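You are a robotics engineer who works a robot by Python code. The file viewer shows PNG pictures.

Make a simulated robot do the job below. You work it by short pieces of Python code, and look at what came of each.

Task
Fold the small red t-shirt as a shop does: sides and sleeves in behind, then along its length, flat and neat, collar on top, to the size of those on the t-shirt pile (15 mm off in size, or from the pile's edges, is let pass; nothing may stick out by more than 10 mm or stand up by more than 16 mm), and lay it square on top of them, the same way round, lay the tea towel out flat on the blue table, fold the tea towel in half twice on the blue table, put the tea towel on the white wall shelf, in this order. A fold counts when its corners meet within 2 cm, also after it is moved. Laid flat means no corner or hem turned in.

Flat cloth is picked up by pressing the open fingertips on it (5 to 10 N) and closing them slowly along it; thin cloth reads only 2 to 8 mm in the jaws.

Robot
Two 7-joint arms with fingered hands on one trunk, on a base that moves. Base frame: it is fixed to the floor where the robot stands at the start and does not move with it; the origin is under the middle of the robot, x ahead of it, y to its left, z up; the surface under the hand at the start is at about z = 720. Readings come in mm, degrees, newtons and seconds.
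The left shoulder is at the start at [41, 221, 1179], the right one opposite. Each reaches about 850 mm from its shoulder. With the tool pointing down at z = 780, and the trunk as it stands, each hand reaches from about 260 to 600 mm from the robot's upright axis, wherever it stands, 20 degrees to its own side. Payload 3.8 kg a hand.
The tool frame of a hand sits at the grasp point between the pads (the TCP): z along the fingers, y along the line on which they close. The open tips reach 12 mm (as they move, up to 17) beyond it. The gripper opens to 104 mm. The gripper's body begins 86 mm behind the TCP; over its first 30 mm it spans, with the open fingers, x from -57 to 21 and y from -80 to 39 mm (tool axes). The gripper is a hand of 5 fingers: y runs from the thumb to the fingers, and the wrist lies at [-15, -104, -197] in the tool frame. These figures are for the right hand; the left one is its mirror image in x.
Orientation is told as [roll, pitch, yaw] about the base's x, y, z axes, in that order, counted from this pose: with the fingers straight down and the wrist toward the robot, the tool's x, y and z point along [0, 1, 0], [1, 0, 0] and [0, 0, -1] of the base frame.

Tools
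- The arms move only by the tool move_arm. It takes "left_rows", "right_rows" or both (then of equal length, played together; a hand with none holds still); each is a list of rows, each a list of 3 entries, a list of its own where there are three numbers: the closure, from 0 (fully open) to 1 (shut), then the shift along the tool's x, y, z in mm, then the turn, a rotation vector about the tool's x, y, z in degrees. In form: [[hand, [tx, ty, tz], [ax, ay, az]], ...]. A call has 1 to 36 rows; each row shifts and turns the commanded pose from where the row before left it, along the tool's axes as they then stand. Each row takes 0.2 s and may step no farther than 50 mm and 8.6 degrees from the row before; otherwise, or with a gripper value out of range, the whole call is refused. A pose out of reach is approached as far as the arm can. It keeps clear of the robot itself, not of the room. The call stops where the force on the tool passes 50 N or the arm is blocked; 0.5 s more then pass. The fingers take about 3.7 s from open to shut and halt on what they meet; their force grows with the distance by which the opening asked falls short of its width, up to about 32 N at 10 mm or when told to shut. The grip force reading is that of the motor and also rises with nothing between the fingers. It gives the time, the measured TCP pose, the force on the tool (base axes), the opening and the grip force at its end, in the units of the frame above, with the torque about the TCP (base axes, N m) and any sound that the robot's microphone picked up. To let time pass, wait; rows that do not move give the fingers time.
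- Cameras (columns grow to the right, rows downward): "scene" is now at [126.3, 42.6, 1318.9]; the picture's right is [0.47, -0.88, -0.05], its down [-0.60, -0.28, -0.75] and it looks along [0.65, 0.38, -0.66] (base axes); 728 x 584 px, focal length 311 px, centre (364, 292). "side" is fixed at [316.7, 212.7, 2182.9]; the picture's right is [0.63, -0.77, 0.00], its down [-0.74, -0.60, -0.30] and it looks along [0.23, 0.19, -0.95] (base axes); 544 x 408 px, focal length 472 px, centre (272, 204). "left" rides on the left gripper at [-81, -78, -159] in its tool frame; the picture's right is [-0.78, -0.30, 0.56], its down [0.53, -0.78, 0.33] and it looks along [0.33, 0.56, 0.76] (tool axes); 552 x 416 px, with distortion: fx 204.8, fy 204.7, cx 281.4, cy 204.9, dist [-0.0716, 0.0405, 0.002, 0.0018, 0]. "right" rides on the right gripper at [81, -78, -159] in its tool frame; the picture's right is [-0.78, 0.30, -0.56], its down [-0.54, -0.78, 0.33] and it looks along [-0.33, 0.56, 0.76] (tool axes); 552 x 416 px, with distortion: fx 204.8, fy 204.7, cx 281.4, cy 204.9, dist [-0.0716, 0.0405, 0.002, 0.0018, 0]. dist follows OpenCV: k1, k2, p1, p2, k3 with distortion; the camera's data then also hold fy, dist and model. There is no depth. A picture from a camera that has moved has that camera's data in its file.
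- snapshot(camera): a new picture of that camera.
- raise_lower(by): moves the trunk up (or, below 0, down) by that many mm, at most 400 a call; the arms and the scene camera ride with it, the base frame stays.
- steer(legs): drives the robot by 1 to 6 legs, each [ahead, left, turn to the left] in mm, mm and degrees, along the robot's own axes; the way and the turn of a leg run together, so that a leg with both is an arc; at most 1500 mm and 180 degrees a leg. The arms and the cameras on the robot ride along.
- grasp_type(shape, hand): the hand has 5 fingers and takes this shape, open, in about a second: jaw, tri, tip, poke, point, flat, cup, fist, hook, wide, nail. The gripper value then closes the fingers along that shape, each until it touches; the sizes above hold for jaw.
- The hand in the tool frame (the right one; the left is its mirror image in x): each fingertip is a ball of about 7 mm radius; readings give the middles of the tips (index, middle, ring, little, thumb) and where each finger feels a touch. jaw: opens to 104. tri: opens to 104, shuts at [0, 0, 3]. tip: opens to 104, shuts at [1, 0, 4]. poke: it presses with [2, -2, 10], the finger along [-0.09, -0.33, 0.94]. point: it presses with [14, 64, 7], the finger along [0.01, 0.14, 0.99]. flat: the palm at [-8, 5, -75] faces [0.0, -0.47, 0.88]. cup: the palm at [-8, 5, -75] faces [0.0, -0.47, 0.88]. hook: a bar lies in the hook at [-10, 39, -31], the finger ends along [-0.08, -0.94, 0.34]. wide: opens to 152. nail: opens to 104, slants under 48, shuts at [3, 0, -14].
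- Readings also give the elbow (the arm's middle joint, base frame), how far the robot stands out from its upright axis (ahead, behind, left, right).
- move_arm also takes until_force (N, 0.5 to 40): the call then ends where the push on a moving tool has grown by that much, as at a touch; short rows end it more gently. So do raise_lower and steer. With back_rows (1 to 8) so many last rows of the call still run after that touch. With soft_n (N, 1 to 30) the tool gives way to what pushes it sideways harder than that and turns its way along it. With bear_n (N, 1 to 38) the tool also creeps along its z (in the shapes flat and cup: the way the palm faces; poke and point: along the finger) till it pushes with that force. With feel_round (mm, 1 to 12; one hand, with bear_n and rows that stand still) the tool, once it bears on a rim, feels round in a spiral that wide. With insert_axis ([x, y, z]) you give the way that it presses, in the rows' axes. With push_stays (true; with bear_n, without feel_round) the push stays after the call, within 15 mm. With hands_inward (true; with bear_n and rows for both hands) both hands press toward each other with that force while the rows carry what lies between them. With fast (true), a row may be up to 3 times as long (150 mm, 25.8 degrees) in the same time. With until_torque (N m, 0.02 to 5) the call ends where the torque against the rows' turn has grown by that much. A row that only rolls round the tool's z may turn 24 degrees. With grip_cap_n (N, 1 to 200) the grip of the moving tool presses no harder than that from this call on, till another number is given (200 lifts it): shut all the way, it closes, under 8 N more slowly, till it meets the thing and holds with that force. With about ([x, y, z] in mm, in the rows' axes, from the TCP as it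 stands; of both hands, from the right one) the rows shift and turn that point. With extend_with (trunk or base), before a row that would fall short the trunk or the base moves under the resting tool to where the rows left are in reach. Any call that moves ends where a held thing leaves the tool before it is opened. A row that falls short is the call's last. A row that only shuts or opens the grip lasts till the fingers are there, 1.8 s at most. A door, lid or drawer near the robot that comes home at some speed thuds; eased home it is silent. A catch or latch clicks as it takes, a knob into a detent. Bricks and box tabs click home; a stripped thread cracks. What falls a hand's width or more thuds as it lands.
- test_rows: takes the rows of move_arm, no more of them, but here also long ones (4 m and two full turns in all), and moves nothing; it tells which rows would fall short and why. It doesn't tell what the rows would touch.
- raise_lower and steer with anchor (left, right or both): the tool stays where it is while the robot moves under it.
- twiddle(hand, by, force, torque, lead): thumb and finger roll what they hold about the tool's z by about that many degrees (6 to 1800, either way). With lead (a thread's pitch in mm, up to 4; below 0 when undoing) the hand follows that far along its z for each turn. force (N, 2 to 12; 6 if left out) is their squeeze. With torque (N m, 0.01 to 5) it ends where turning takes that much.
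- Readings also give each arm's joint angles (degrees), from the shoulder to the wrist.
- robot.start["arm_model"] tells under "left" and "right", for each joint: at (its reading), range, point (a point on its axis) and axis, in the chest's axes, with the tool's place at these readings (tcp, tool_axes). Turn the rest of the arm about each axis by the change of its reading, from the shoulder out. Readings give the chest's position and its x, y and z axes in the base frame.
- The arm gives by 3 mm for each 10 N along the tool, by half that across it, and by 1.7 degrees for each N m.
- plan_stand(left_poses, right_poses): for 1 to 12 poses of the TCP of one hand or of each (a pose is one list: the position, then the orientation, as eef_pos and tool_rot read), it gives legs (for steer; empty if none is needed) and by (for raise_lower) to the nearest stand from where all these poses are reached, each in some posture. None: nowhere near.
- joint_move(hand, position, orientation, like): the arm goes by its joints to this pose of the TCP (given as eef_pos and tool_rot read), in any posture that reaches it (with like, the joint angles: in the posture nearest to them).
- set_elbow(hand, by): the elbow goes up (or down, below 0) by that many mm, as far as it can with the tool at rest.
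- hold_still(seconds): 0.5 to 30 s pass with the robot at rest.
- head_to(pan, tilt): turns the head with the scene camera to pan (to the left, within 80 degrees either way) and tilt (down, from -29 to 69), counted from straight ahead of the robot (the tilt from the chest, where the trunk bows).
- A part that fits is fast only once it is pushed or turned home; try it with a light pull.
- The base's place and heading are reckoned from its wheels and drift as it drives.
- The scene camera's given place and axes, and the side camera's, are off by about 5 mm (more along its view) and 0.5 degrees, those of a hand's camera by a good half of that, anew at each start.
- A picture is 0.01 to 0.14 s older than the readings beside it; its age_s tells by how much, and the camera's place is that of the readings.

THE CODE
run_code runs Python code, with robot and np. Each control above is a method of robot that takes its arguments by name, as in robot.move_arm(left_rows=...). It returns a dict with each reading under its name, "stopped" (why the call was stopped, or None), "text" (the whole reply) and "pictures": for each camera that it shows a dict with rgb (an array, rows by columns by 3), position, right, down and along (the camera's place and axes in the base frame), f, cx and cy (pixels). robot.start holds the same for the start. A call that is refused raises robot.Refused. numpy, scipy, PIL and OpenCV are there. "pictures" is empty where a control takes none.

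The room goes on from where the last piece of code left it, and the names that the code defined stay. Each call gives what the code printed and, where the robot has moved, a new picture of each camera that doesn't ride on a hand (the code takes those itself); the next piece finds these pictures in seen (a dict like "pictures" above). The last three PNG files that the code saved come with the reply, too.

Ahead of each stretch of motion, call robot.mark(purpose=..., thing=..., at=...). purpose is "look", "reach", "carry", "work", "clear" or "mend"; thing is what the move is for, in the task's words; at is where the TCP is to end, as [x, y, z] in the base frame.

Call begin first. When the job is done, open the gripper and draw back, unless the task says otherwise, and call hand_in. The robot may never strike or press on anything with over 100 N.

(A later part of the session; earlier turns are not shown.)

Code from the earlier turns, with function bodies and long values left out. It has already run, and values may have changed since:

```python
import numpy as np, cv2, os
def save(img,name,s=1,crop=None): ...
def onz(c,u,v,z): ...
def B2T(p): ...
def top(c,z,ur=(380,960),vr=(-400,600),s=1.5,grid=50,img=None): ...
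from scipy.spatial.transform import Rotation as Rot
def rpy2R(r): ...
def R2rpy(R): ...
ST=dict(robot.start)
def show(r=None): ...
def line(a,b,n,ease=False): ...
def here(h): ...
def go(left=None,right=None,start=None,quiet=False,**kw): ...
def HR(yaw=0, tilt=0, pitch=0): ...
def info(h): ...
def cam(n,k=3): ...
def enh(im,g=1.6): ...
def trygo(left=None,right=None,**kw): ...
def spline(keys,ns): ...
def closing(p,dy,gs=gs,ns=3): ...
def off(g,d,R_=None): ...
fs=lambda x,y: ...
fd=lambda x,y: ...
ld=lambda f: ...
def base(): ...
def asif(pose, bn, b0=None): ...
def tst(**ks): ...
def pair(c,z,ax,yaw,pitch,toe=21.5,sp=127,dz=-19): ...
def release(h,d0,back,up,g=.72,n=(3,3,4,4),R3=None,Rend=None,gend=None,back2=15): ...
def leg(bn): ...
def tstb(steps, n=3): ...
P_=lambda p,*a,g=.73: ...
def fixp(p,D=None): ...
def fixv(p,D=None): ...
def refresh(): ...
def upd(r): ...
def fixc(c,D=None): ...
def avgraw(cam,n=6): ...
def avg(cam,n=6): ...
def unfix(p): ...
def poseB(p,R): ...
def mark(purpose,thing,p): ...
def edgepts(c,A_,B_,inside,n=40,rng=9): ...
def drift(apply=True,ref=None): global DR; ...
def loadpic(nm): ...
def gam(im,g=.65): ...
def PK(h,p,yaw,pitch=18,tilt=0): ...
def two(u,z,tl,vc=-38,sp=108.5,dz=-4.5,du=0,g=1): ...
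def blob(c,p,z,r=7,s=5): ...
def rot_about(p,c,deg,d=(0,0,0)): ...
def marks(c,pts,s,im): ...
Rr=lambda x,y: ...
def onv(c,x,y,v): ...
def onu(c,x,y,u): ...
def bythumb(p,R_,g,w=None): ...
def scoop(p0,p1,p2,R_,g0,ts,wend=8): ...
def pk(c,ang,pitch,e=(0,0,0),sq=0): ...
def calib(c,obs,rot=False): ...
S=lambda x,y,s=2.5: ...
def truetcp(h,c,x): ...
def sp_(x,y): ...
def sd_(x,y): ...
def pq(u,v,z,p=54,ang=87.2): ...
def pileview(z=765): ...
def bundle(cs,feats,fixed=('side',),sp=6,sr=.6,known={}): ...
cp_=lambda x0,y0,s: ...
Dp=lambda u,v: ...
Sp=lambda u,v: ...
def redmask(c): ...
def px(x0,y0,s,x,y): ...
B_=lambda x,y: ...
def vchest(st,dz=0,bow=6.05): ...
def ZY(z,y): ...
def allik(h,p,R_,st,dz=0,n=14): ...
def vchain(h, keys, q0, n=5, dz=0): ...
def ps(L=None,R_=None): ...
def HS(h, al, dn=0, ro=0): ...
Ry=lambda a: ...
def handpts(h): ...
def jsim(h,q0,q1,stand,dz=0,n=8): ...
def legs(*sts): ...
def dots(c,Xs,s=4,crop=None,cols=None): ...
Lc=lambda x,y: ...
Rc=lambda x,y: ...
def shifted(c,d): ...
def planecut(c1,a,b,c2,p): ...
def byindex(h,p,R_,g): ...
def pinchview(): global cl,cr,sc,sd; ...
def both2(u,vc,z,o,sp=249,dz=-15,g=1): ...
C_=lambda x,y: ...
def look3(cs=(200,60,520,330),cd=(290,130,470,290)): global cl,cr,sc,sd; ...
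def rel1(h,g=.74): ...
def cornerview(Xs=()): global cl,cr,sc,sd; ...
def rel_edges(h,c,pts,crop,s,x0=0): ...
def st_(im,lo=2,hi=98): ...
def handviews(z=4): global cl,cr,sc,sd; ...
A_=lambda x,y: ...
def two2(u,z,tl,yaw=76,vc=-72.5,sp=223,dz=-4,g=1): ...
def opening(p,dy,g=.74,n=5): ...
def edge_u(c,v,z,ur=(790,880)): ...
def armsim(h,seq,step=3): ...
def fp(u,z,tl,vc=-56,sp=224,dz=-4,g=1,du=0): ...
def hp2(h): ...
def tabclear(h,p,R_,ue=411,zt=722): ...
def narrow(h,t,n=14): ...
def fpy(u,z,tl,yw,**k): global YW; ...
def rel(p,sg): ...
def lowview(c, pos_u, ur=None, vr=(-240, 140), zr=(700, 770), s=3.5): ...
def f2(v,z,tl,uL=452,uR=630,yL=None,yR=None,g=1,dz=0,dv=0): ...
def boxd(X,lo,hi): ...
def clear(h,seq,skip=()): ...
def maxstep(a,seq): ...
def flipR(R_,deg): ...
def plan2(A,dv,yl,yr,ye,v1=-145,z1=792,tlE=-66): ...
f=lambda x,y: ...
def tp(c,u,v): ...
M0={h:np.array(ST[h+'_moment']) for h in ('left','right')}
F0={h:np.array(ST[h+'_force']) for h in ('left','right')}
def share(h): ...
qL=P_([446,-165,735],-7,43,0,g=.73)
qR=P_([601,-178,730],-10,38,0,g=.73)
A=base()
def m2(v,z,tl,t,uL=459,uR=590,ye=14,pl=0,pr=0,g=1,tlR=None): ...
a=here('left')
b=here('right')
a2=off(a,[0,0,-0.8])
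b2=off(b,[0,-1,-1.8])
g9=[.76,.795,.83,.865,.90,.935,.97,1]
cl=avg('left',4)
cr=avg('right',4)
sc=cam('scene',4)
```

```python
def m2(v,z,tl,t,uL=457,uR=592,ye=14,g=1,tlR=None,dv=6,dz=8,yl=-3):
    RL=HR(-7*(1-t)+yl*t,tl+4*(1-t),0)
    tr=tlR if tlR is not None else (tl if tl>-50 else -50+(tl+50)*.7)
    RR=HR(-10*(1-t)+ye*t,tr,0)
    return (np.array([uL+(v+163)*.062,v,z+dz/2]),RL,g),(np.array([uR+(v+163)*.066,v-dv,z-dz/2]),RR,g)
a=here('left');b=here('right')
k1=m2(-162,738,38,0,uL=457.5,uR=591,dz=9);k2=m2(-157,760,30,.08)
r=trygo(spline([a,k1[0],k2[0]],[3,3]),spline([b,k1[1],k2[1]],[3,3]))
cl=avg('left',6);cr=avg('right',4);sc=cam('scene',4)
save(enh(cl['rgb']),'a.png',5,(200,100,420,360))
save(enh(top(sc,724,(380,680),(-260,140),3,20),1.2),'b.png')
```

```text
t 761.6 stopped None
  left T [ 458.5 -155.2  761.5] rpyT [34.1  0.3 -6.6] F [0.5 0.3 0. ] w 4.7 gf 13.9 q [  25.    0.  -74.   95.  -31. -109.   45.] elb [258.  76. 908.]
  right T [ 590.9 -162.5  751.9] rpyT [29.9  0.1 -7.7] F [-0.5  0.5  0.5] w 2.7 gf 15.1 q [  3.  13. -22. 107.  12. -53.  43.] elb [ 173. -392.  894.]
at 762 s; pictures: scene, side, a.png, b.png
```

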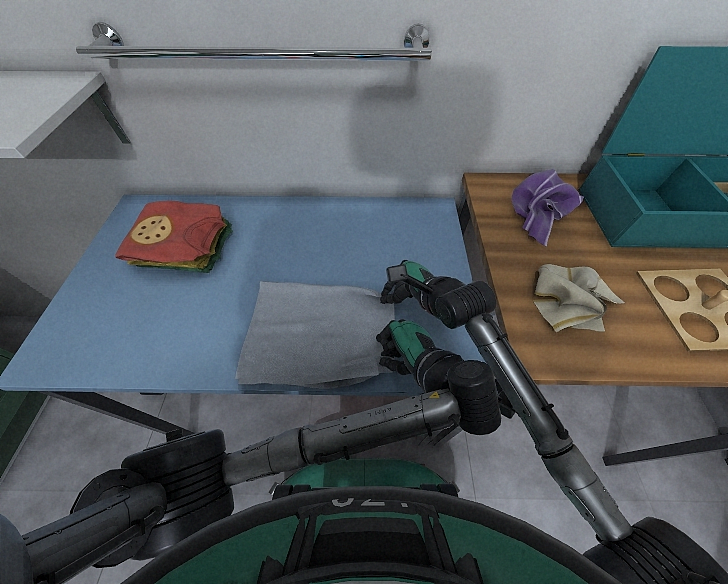

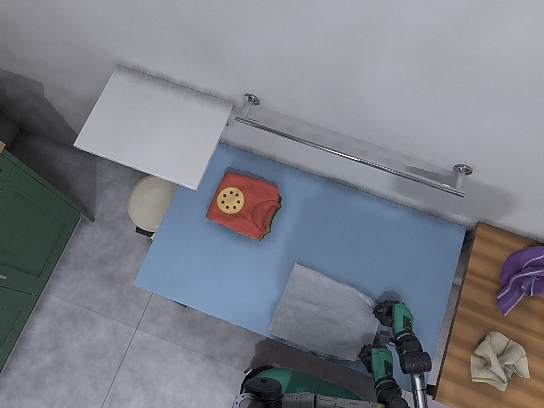

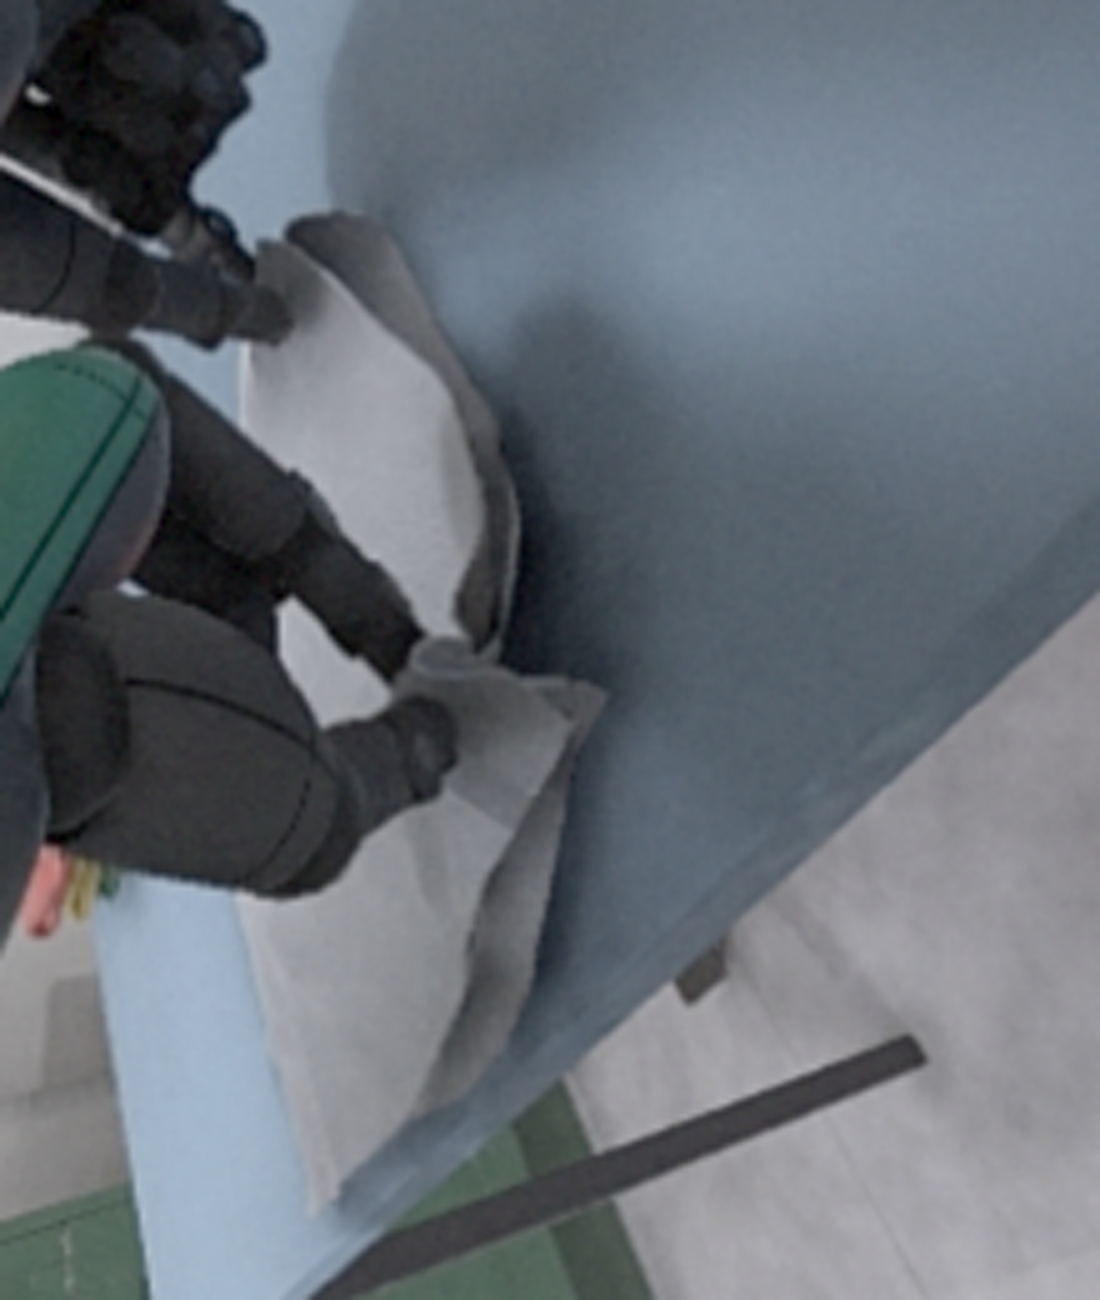

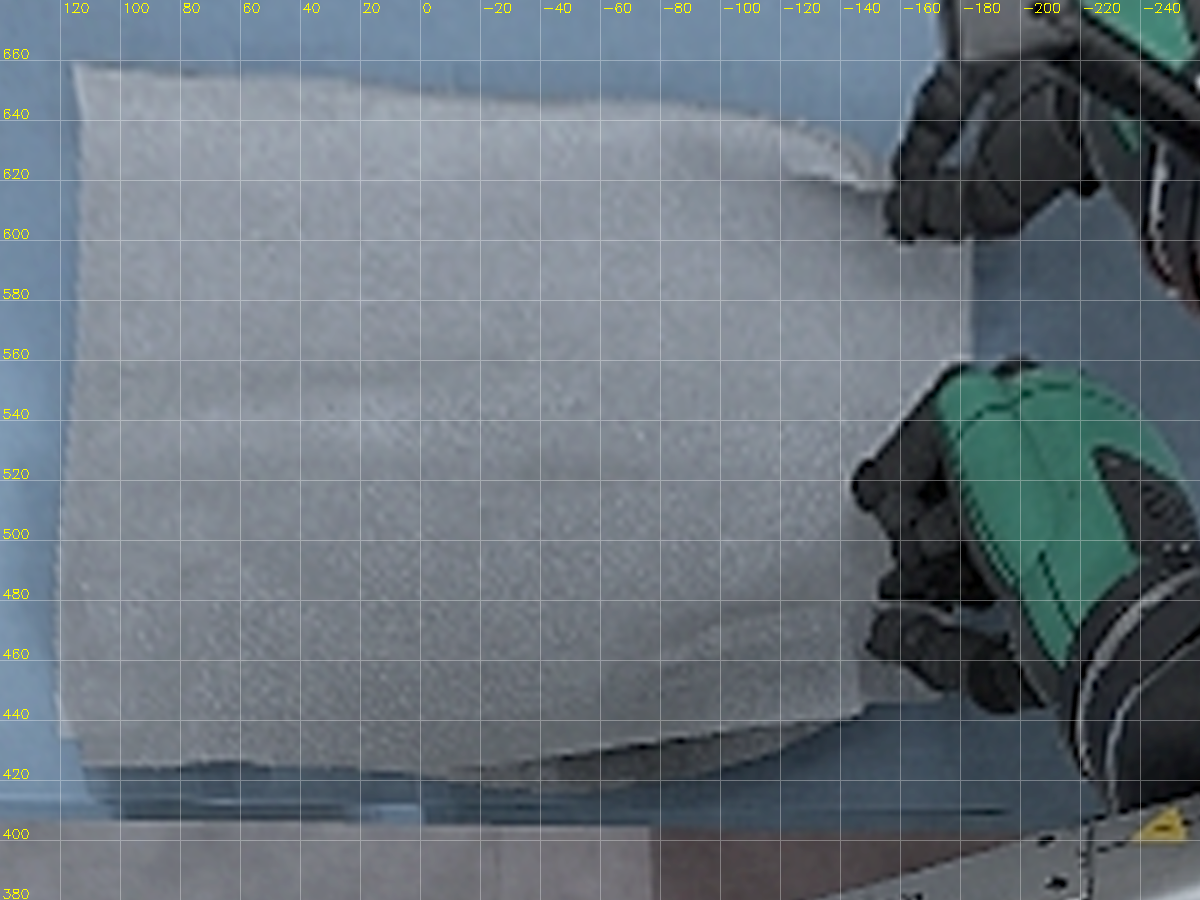

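```python
f=lambda x,y:px(200,100,5,x,y)
for n,p in [('low corner',(605,690)),('up corner',(572,718)),('pleat top',(440,640)),('low mid',(520,530)),('low far',(340,215))]:
    print(n,[B2T(onz(cl,*f(*p),z)).round() for z in (727,740,750,760)])
info('left');info('right')
cl=avg('left',14);cr=avg('right',10)
save(gam(enh(cl['rgb'])),'a.png',13,(260,195,340,290))
save(enh(cr['rgb']),'b.png',8,(200,180,330,300))
print(B2T(cl['position']))
```

```text
low corner [array([ 454., -164.,  727.]), array([ 445., -179.,  740.]), array([ 437., -190.,  750.]), array([ 430., -202.,  760.])]
up corner [array([ 457., -151.,  727.]), array([ 447., -167.,  740.]), array([ 439., -180.,  750.]), array([ 432., -192.,  760.])]
pleat top [array([ 505., -119.,  727.]), array([ 490., -139.,  740.]), array([ 478., -154.,  750.]), array([ 467., -169.,  760.])]
low mid [array([ 497., -166.,  727.]), array([ 483., -181.,  740.]), array([ 472., -192.,  750.]), array([ 461., -203.,  760.])]
low far [array([ 633., -167.,  727.]), array([ 604., -182.,  740.]), array([ 582., -193.,  750.]), array([ 560., -204.,  760.])]
  left Ftool [0.3 0.5 0.2] Mtool [ 0.076 -0.075  0.028] tips [[-1.3, 9.0, 4.2], [2.2, -5.1, 0.3]] tipz [757.2 762.5] touch None
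  right Ftool [ 0.6 -0.5 -0.2] Mtool [-0.038 -0.082  0.059] tips [[2.6, 5.1, 3.3], [0.7, -8.2, 2.8]] tipz [750.3 749.8] touch None
[ 363.59195263 -302.06055615  848.7       ]
at 762 s; pictures: a.png, b.png
```

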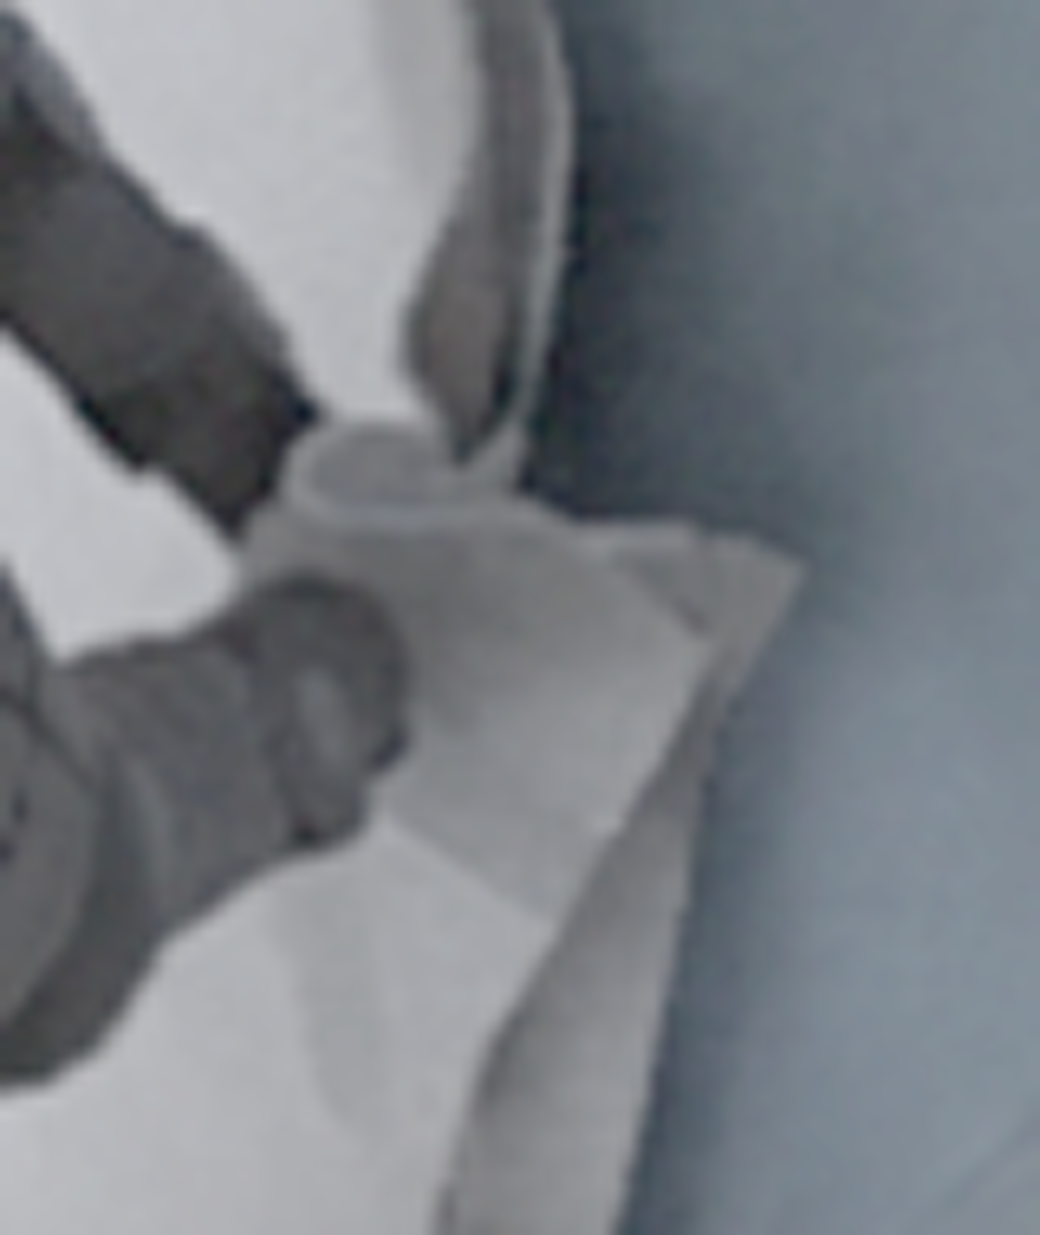

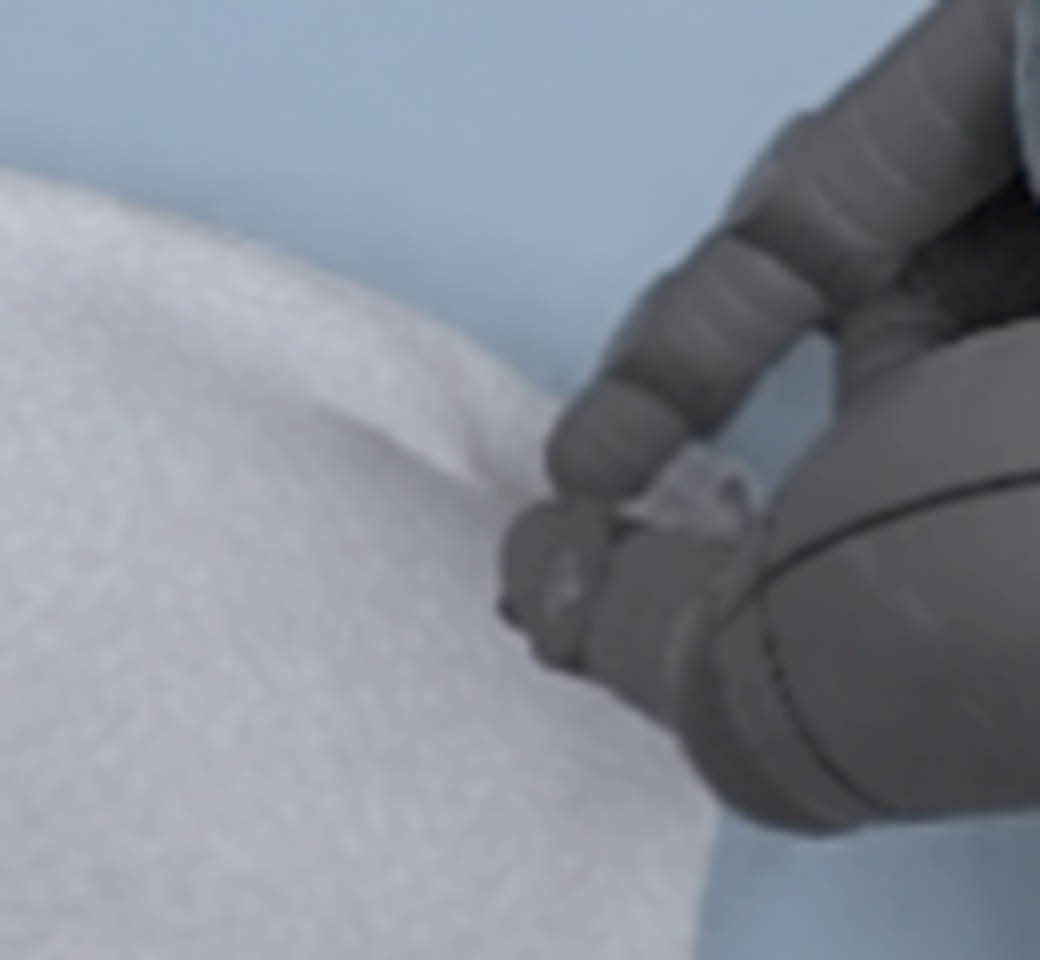

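```python
a=here('left');b=here('right')
k=m2(-138,798,8,.3,uL=456,uR=593)
r=trygo(line(a,k[0],6,True),line(b,k[1],6,True))
cl=avg('left',6);cr=avg('right',4);sc=cam('scene',4)
save(enh(cl['rgb']),'a.png',4,(200,80,460,380))
save(enh(top(sc,724,(380,720),(-260,140),3,20),1.2),'b.png')
```

```text
t 763.4 stopped None
  left T [ 457.4 -138.5  802.3] rpyT [10.7 -0.1 -5.6] F [ 0.7  0.1 -0.5] w 3.5 gf 14.3 q [  18.   12.  -63.  119.  -20. -100.   49.] elb [231. 142. 901.]
  right T [ 594.7 -143.9  794.3] rpyT [ 8.   0.1 -3.1] F [-0.8  0.7  0.7] w 0.8 gf 14.4 q [ 18.  13. -37. 108.  -2. -78.  47.] elb [ 246. -387.  906.]
at 763 s; pictures: scene, side, a.png, b.png
```

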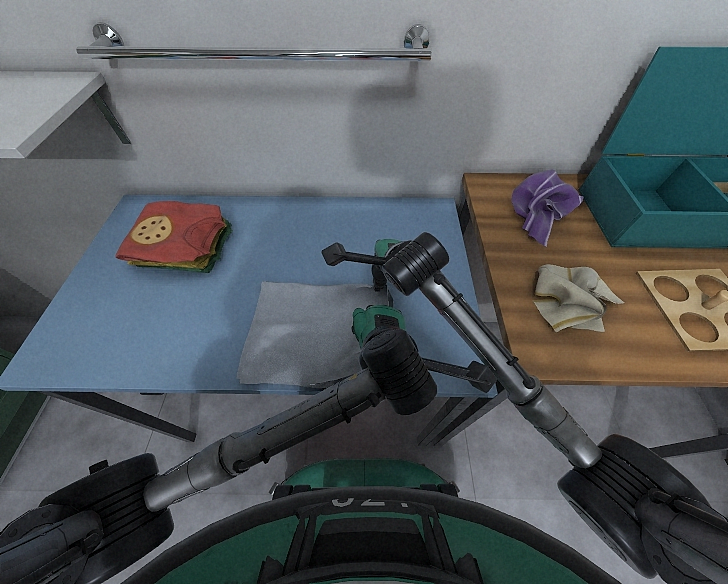

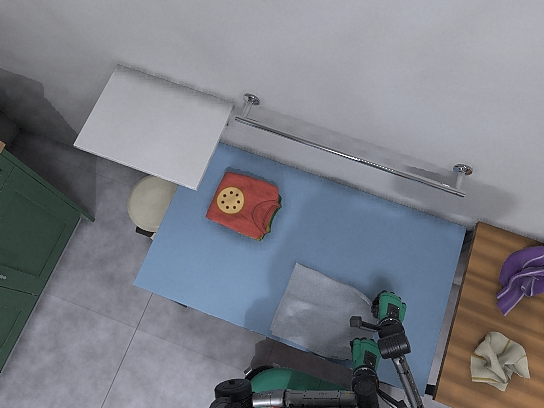

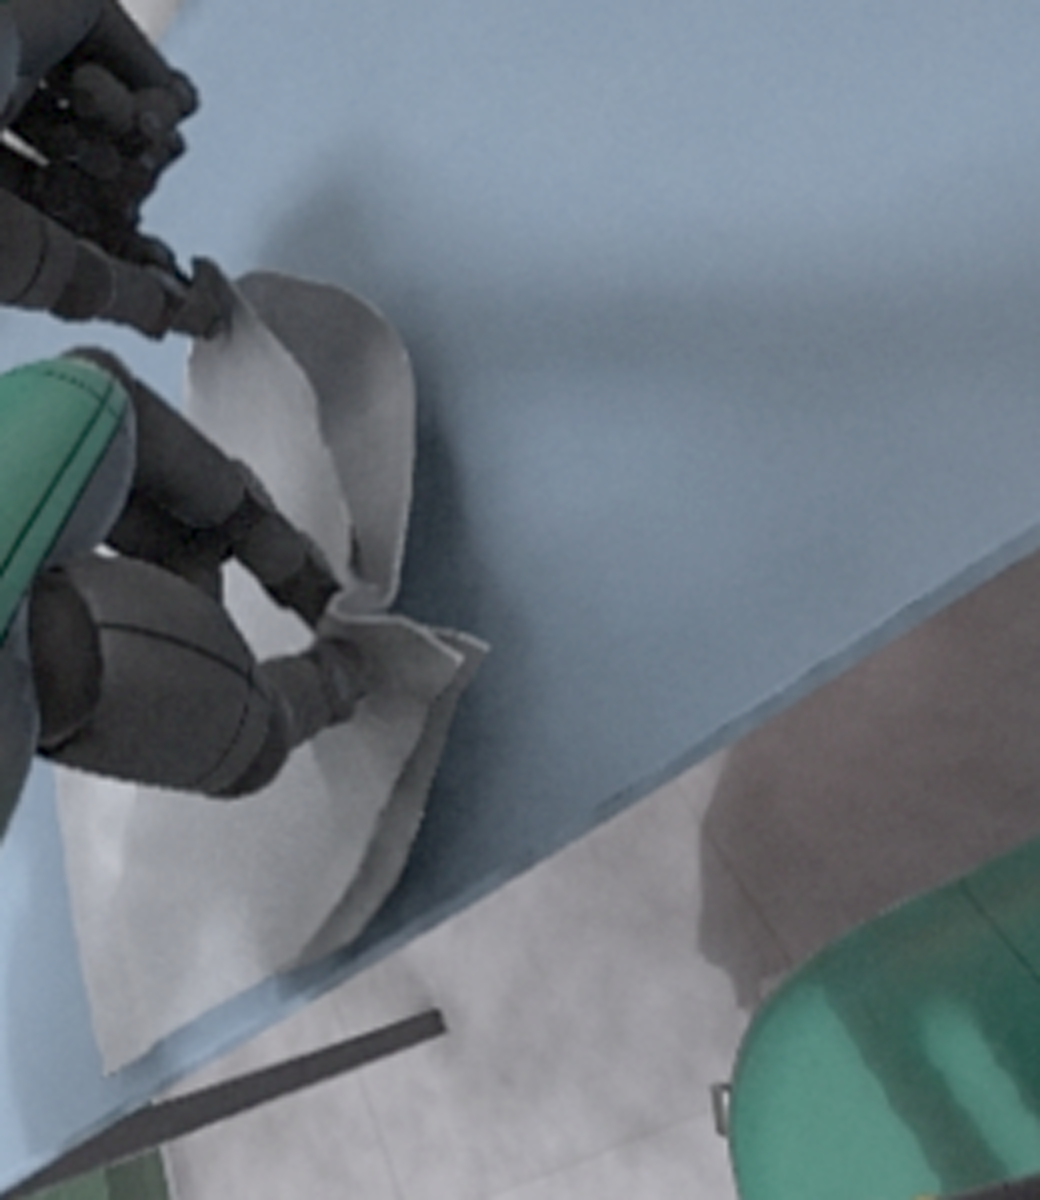

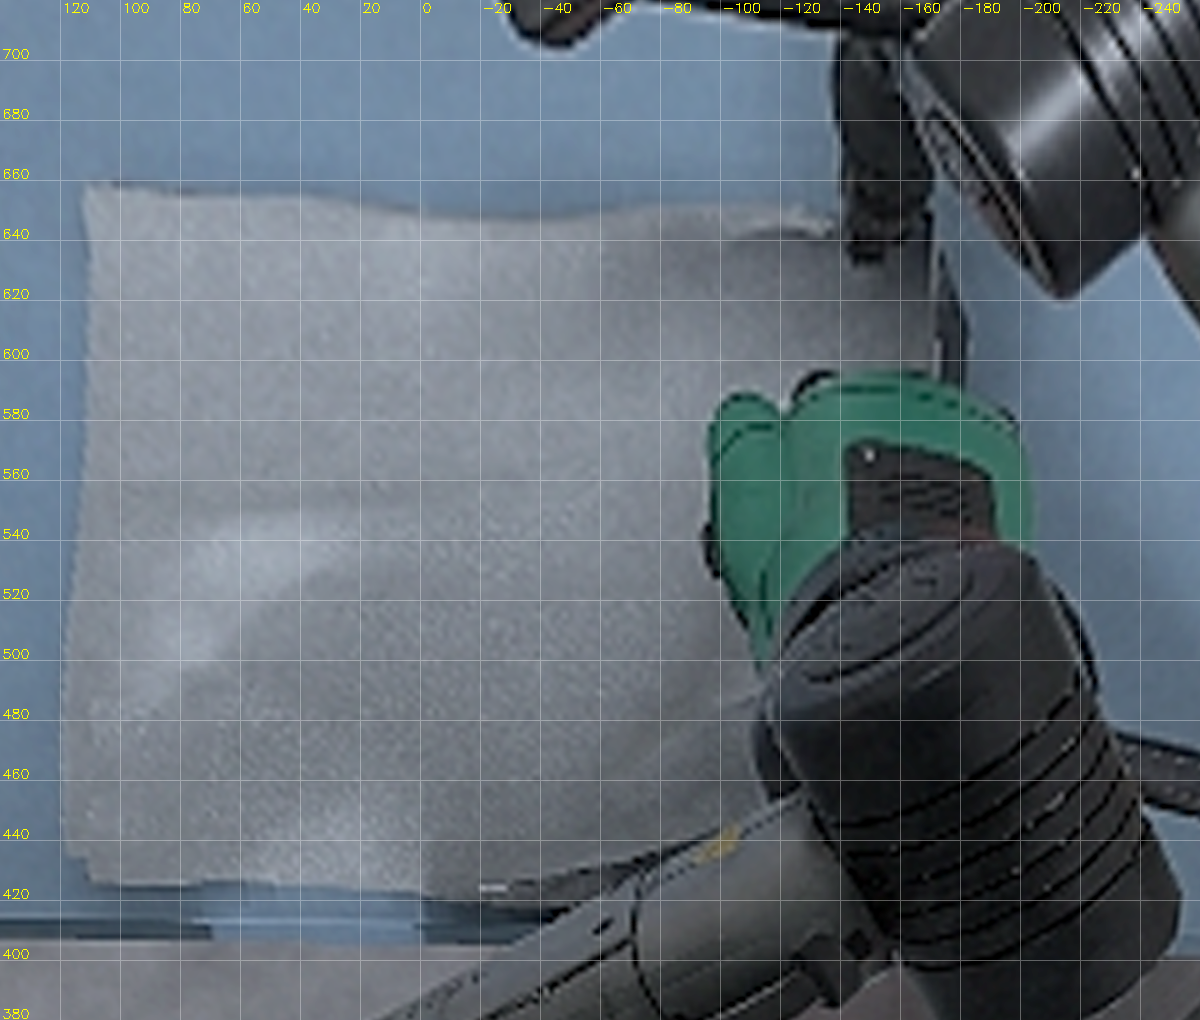

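```python
A=base();a=here('left');b=here('right')
for dv in (150,165,180):
  for ye in (12,20):
    B=(A[0]+.062*dv,A[1]+dv,A[2]);k=dict(ye=ye,uL=456,uR=593)
    steps=[(B,off(a,[.062*dv,dv,0]),off(b,[.062*dv,dv,0])),(B,*m2(72,780,-35,.75,**k)),(B,*m2(102,754,-68,1,**k))]
    print(dv,ye,tstb(steps,7)[:200])
```

```text
150 12 right hand would fall short: row 20, 21 (row 20: the arm would meet the robot's body; short by 5.0 mm and 4.0 degrees; the last pose is in reach with the trunk moved by -100.0 mm; with extend_with the
150 20 right hand would fall short: row 21 (row 21: the arm would meet the robot's body; short by 3.0 mm and 2.0 degrees; the last pose is in reach with the trunk moved by -150.0 mm; with extend_with the rob
165 12 right hand would fall short: row 21 (row 21: the arm would meet the robot's body; short by 6.0 mm and 4.0 degrees; the last pose is in reach with the trunk moved by -100.0 mm; with extend_with the rob
165 20 every row is in reach
180 12 every row is in reach
180 20 every row is in reach
at 763 s; pictures: scene, side
```

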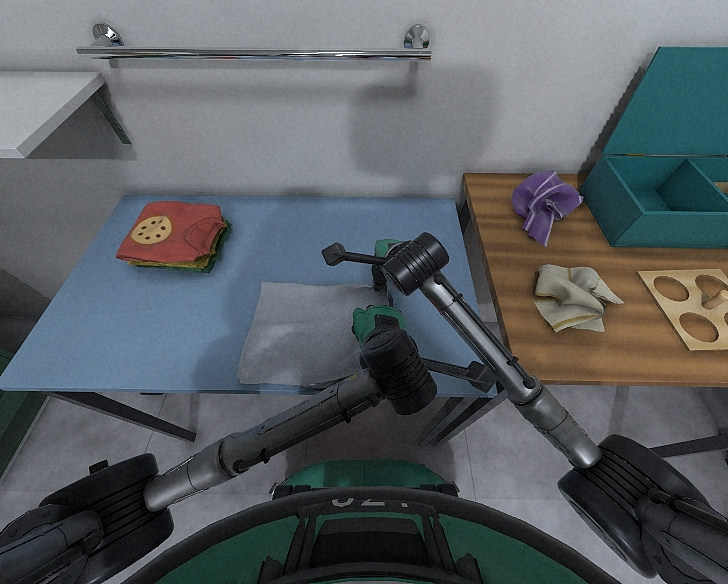

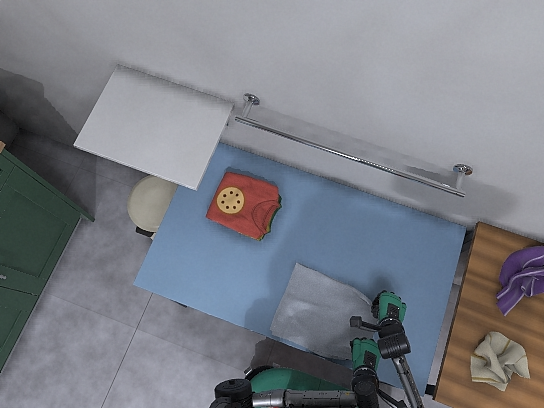

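```python
A=base();B=(A[0]+10,A[1]+175,A[2])
r=upd(robot.steer(legs=[leg(B)]));drift(False);show();print(base())
cl=avg('left',6);cr=avg('right',4);sc=cam('scene',4);sd=cam('side',6)
save(enh(cl['rgb']),'a.png',4,(200,80,460,380))
save(enh(cr['rgb']),'c.png',4,(100,100,360,380))
save(np.hstack([enh(top(c,724,(380,720),(-120,160),2.6,20),1.2) for c in (sc,sd)]),'b.png')
```

```text
drift [-8.25 -0.85 -0.72] n 112 mad 3.06
t 765.6 stopped None
  left T [466.3  27.4 801.5] rpyT [10.6 -0.1 -5.3] F [0.6 0.1 0. ] w 3.5 gf 14.4 q [  18.   12.  -63.  119.  -20. -100.   49.] elb [239. 307. 901.]
  right T [603.4  22.5 793.9] rpyT [ 8.   0.1 -2.8] F [-0.4  0.4  0.6] w 0.8 gf 14.3 q [ 18.  13. -37. 108.  -2. -78.  47.] elb [ 256. -222.  906.]
[126.74278096  47.10646674   0.56662635]
at 766 s; pictures: scene, side, a.png, c.png, b.png
```

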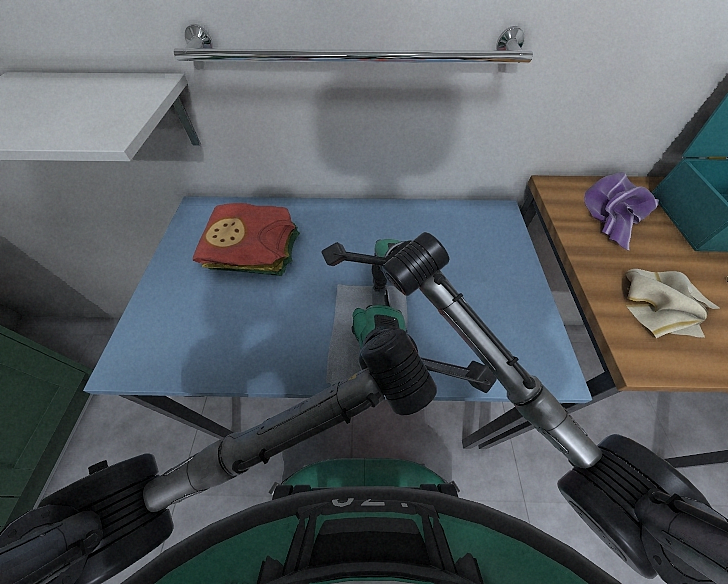

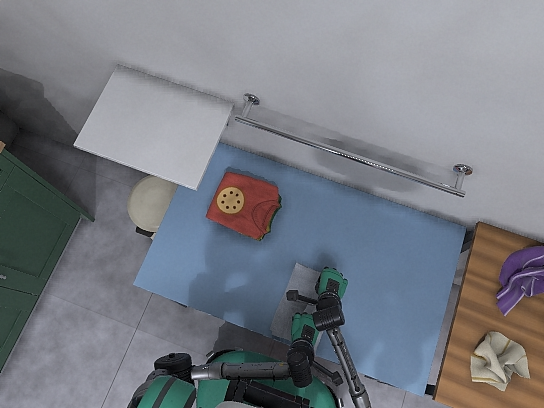

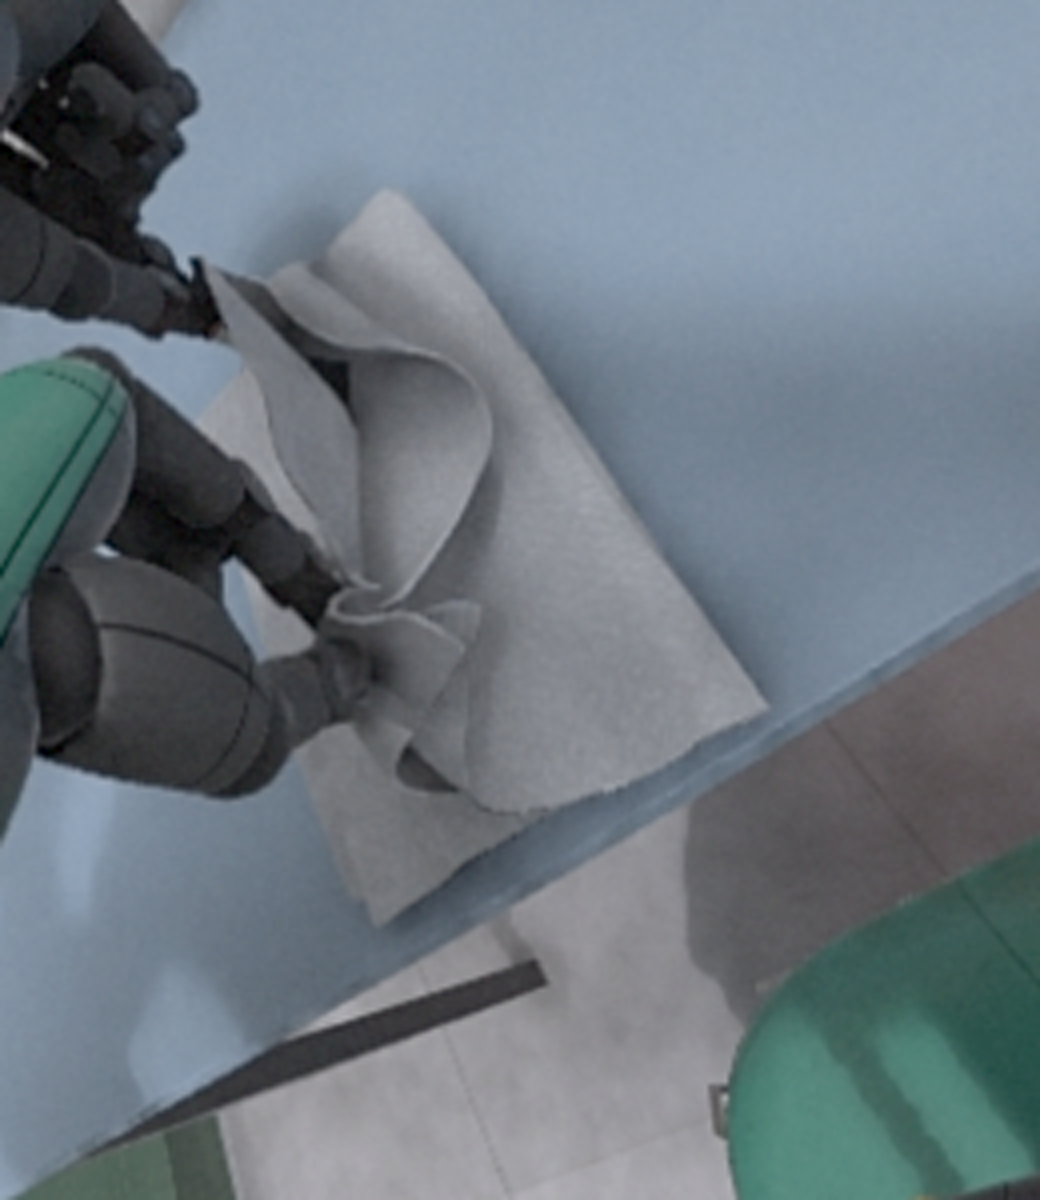

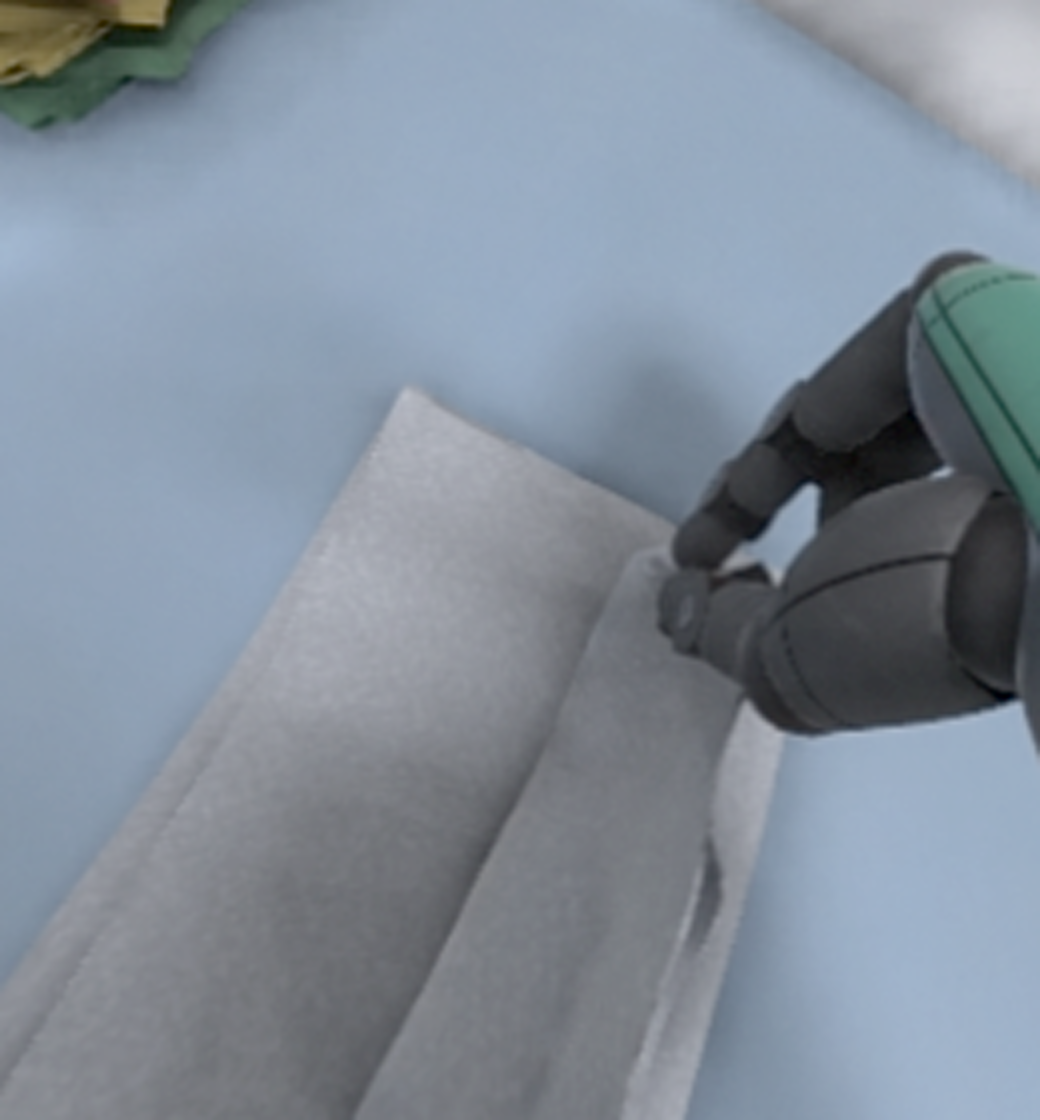

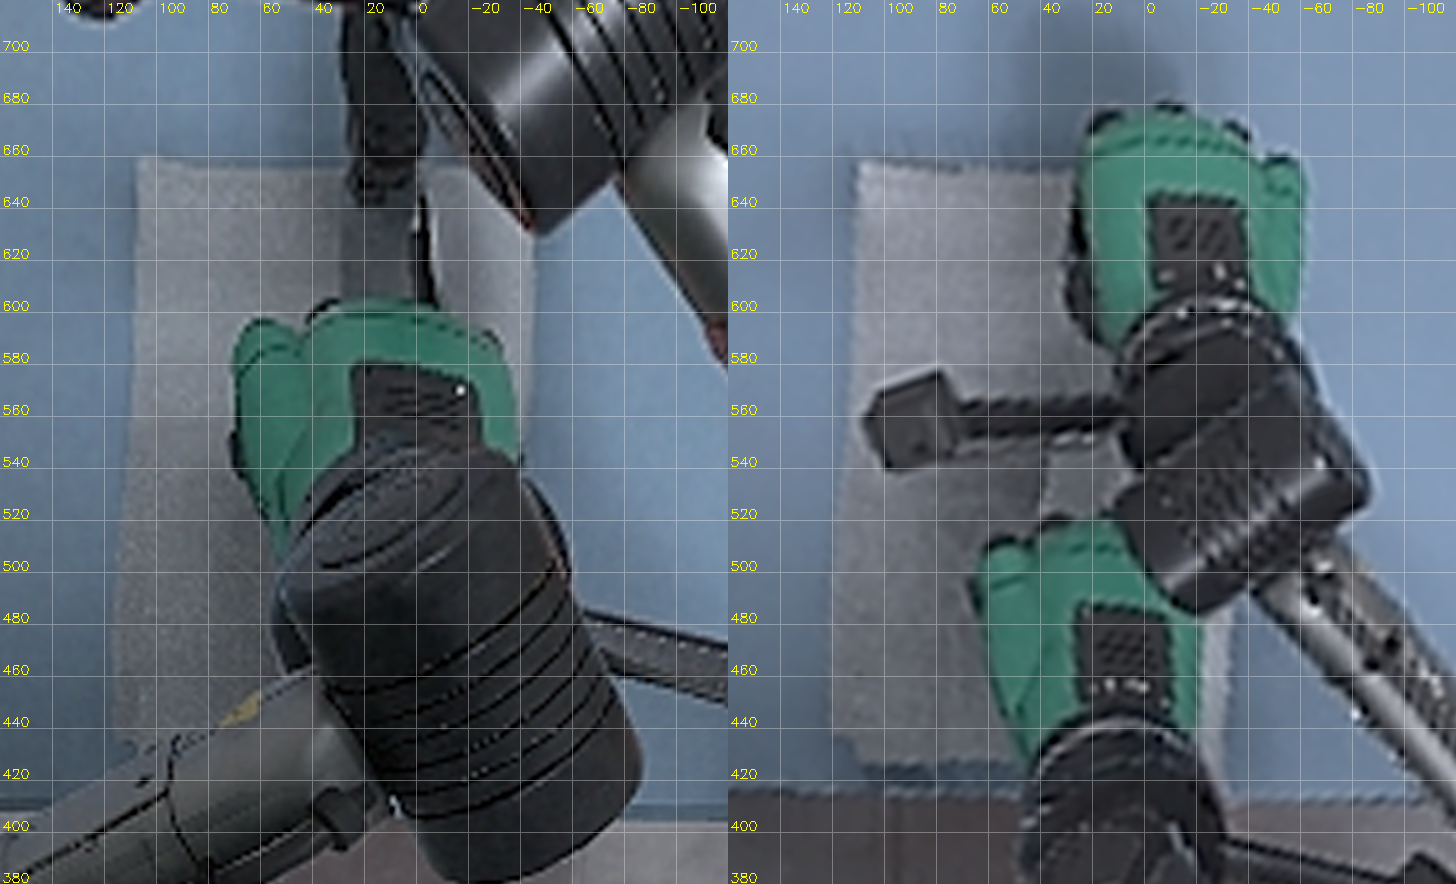

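```python
drift();a=here('left');b=here('right')
k=dict(ye=17,uL=456,uR=594,dv=4)
k1=m2(64,783,-28,.7,**k);k2=m2(86,766,-56,.95,**k);k3=m2(102,755,-68,1,**k)
print(tst(left=[k1[0],k2[0],k3[0]],right=[k1[1],k2[1],k3[1]]))
L=spline([a,k1[0],k2[0]],[6,5]);R_=spline([b,k1[1],k2[1]],[6,5]);print(maxstep(a,L),maxstep(b,R_),clear('left',L),clear('right',R_))
r=trygo(L,R_)
cl=avg('left',6);cr=avg('right',4);sc=cam('scene',4);sd=cam('side',6)
save(enh(cl['rgb']),'a.png',4,(160,80,420,380))
save(enh(cr['rgb']),'c.png',4,(100,100,360,380))
save(np.hstack([enh(top(c,724,(380,720),(-120,160),2.6,20),1.2) for c in (sc,sd)]),'b.png')
```

```text
drift [-8.47 -0.6  -0.7 ] n 112 mad 2.94
every row is in reach
(np.float64(7.5), np.float64(6.2)) (np.float64(7.8), np.float64(6.3)) {'table': (19, 10, 5)} {'pile': (56, 10, 3), 'table': (30, 10, 0)}
t 768.4 stopped None
  left T [471.6  86.5 770. ] rpyT [-56.2  -0.1  -3.2] F [ 1.3 -1.5  0.8] w 3.9 gf 13.7 q [ -0.  51. -44. 116.  41. -10.  57.] elb [164. 487. 984.]
  right T [610.8  82.2 762. ] rpyT [-54.2  -0.1  15.8] F [-0.6  0.4  0.4] w 0.0 gf 14.5 q [ 48.  -8. -84.  63. -18. -98.  40.] elb [ 360. -100.  973.]
at 769 s; pictures: scene, side, a.png, c.png, b.png
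```

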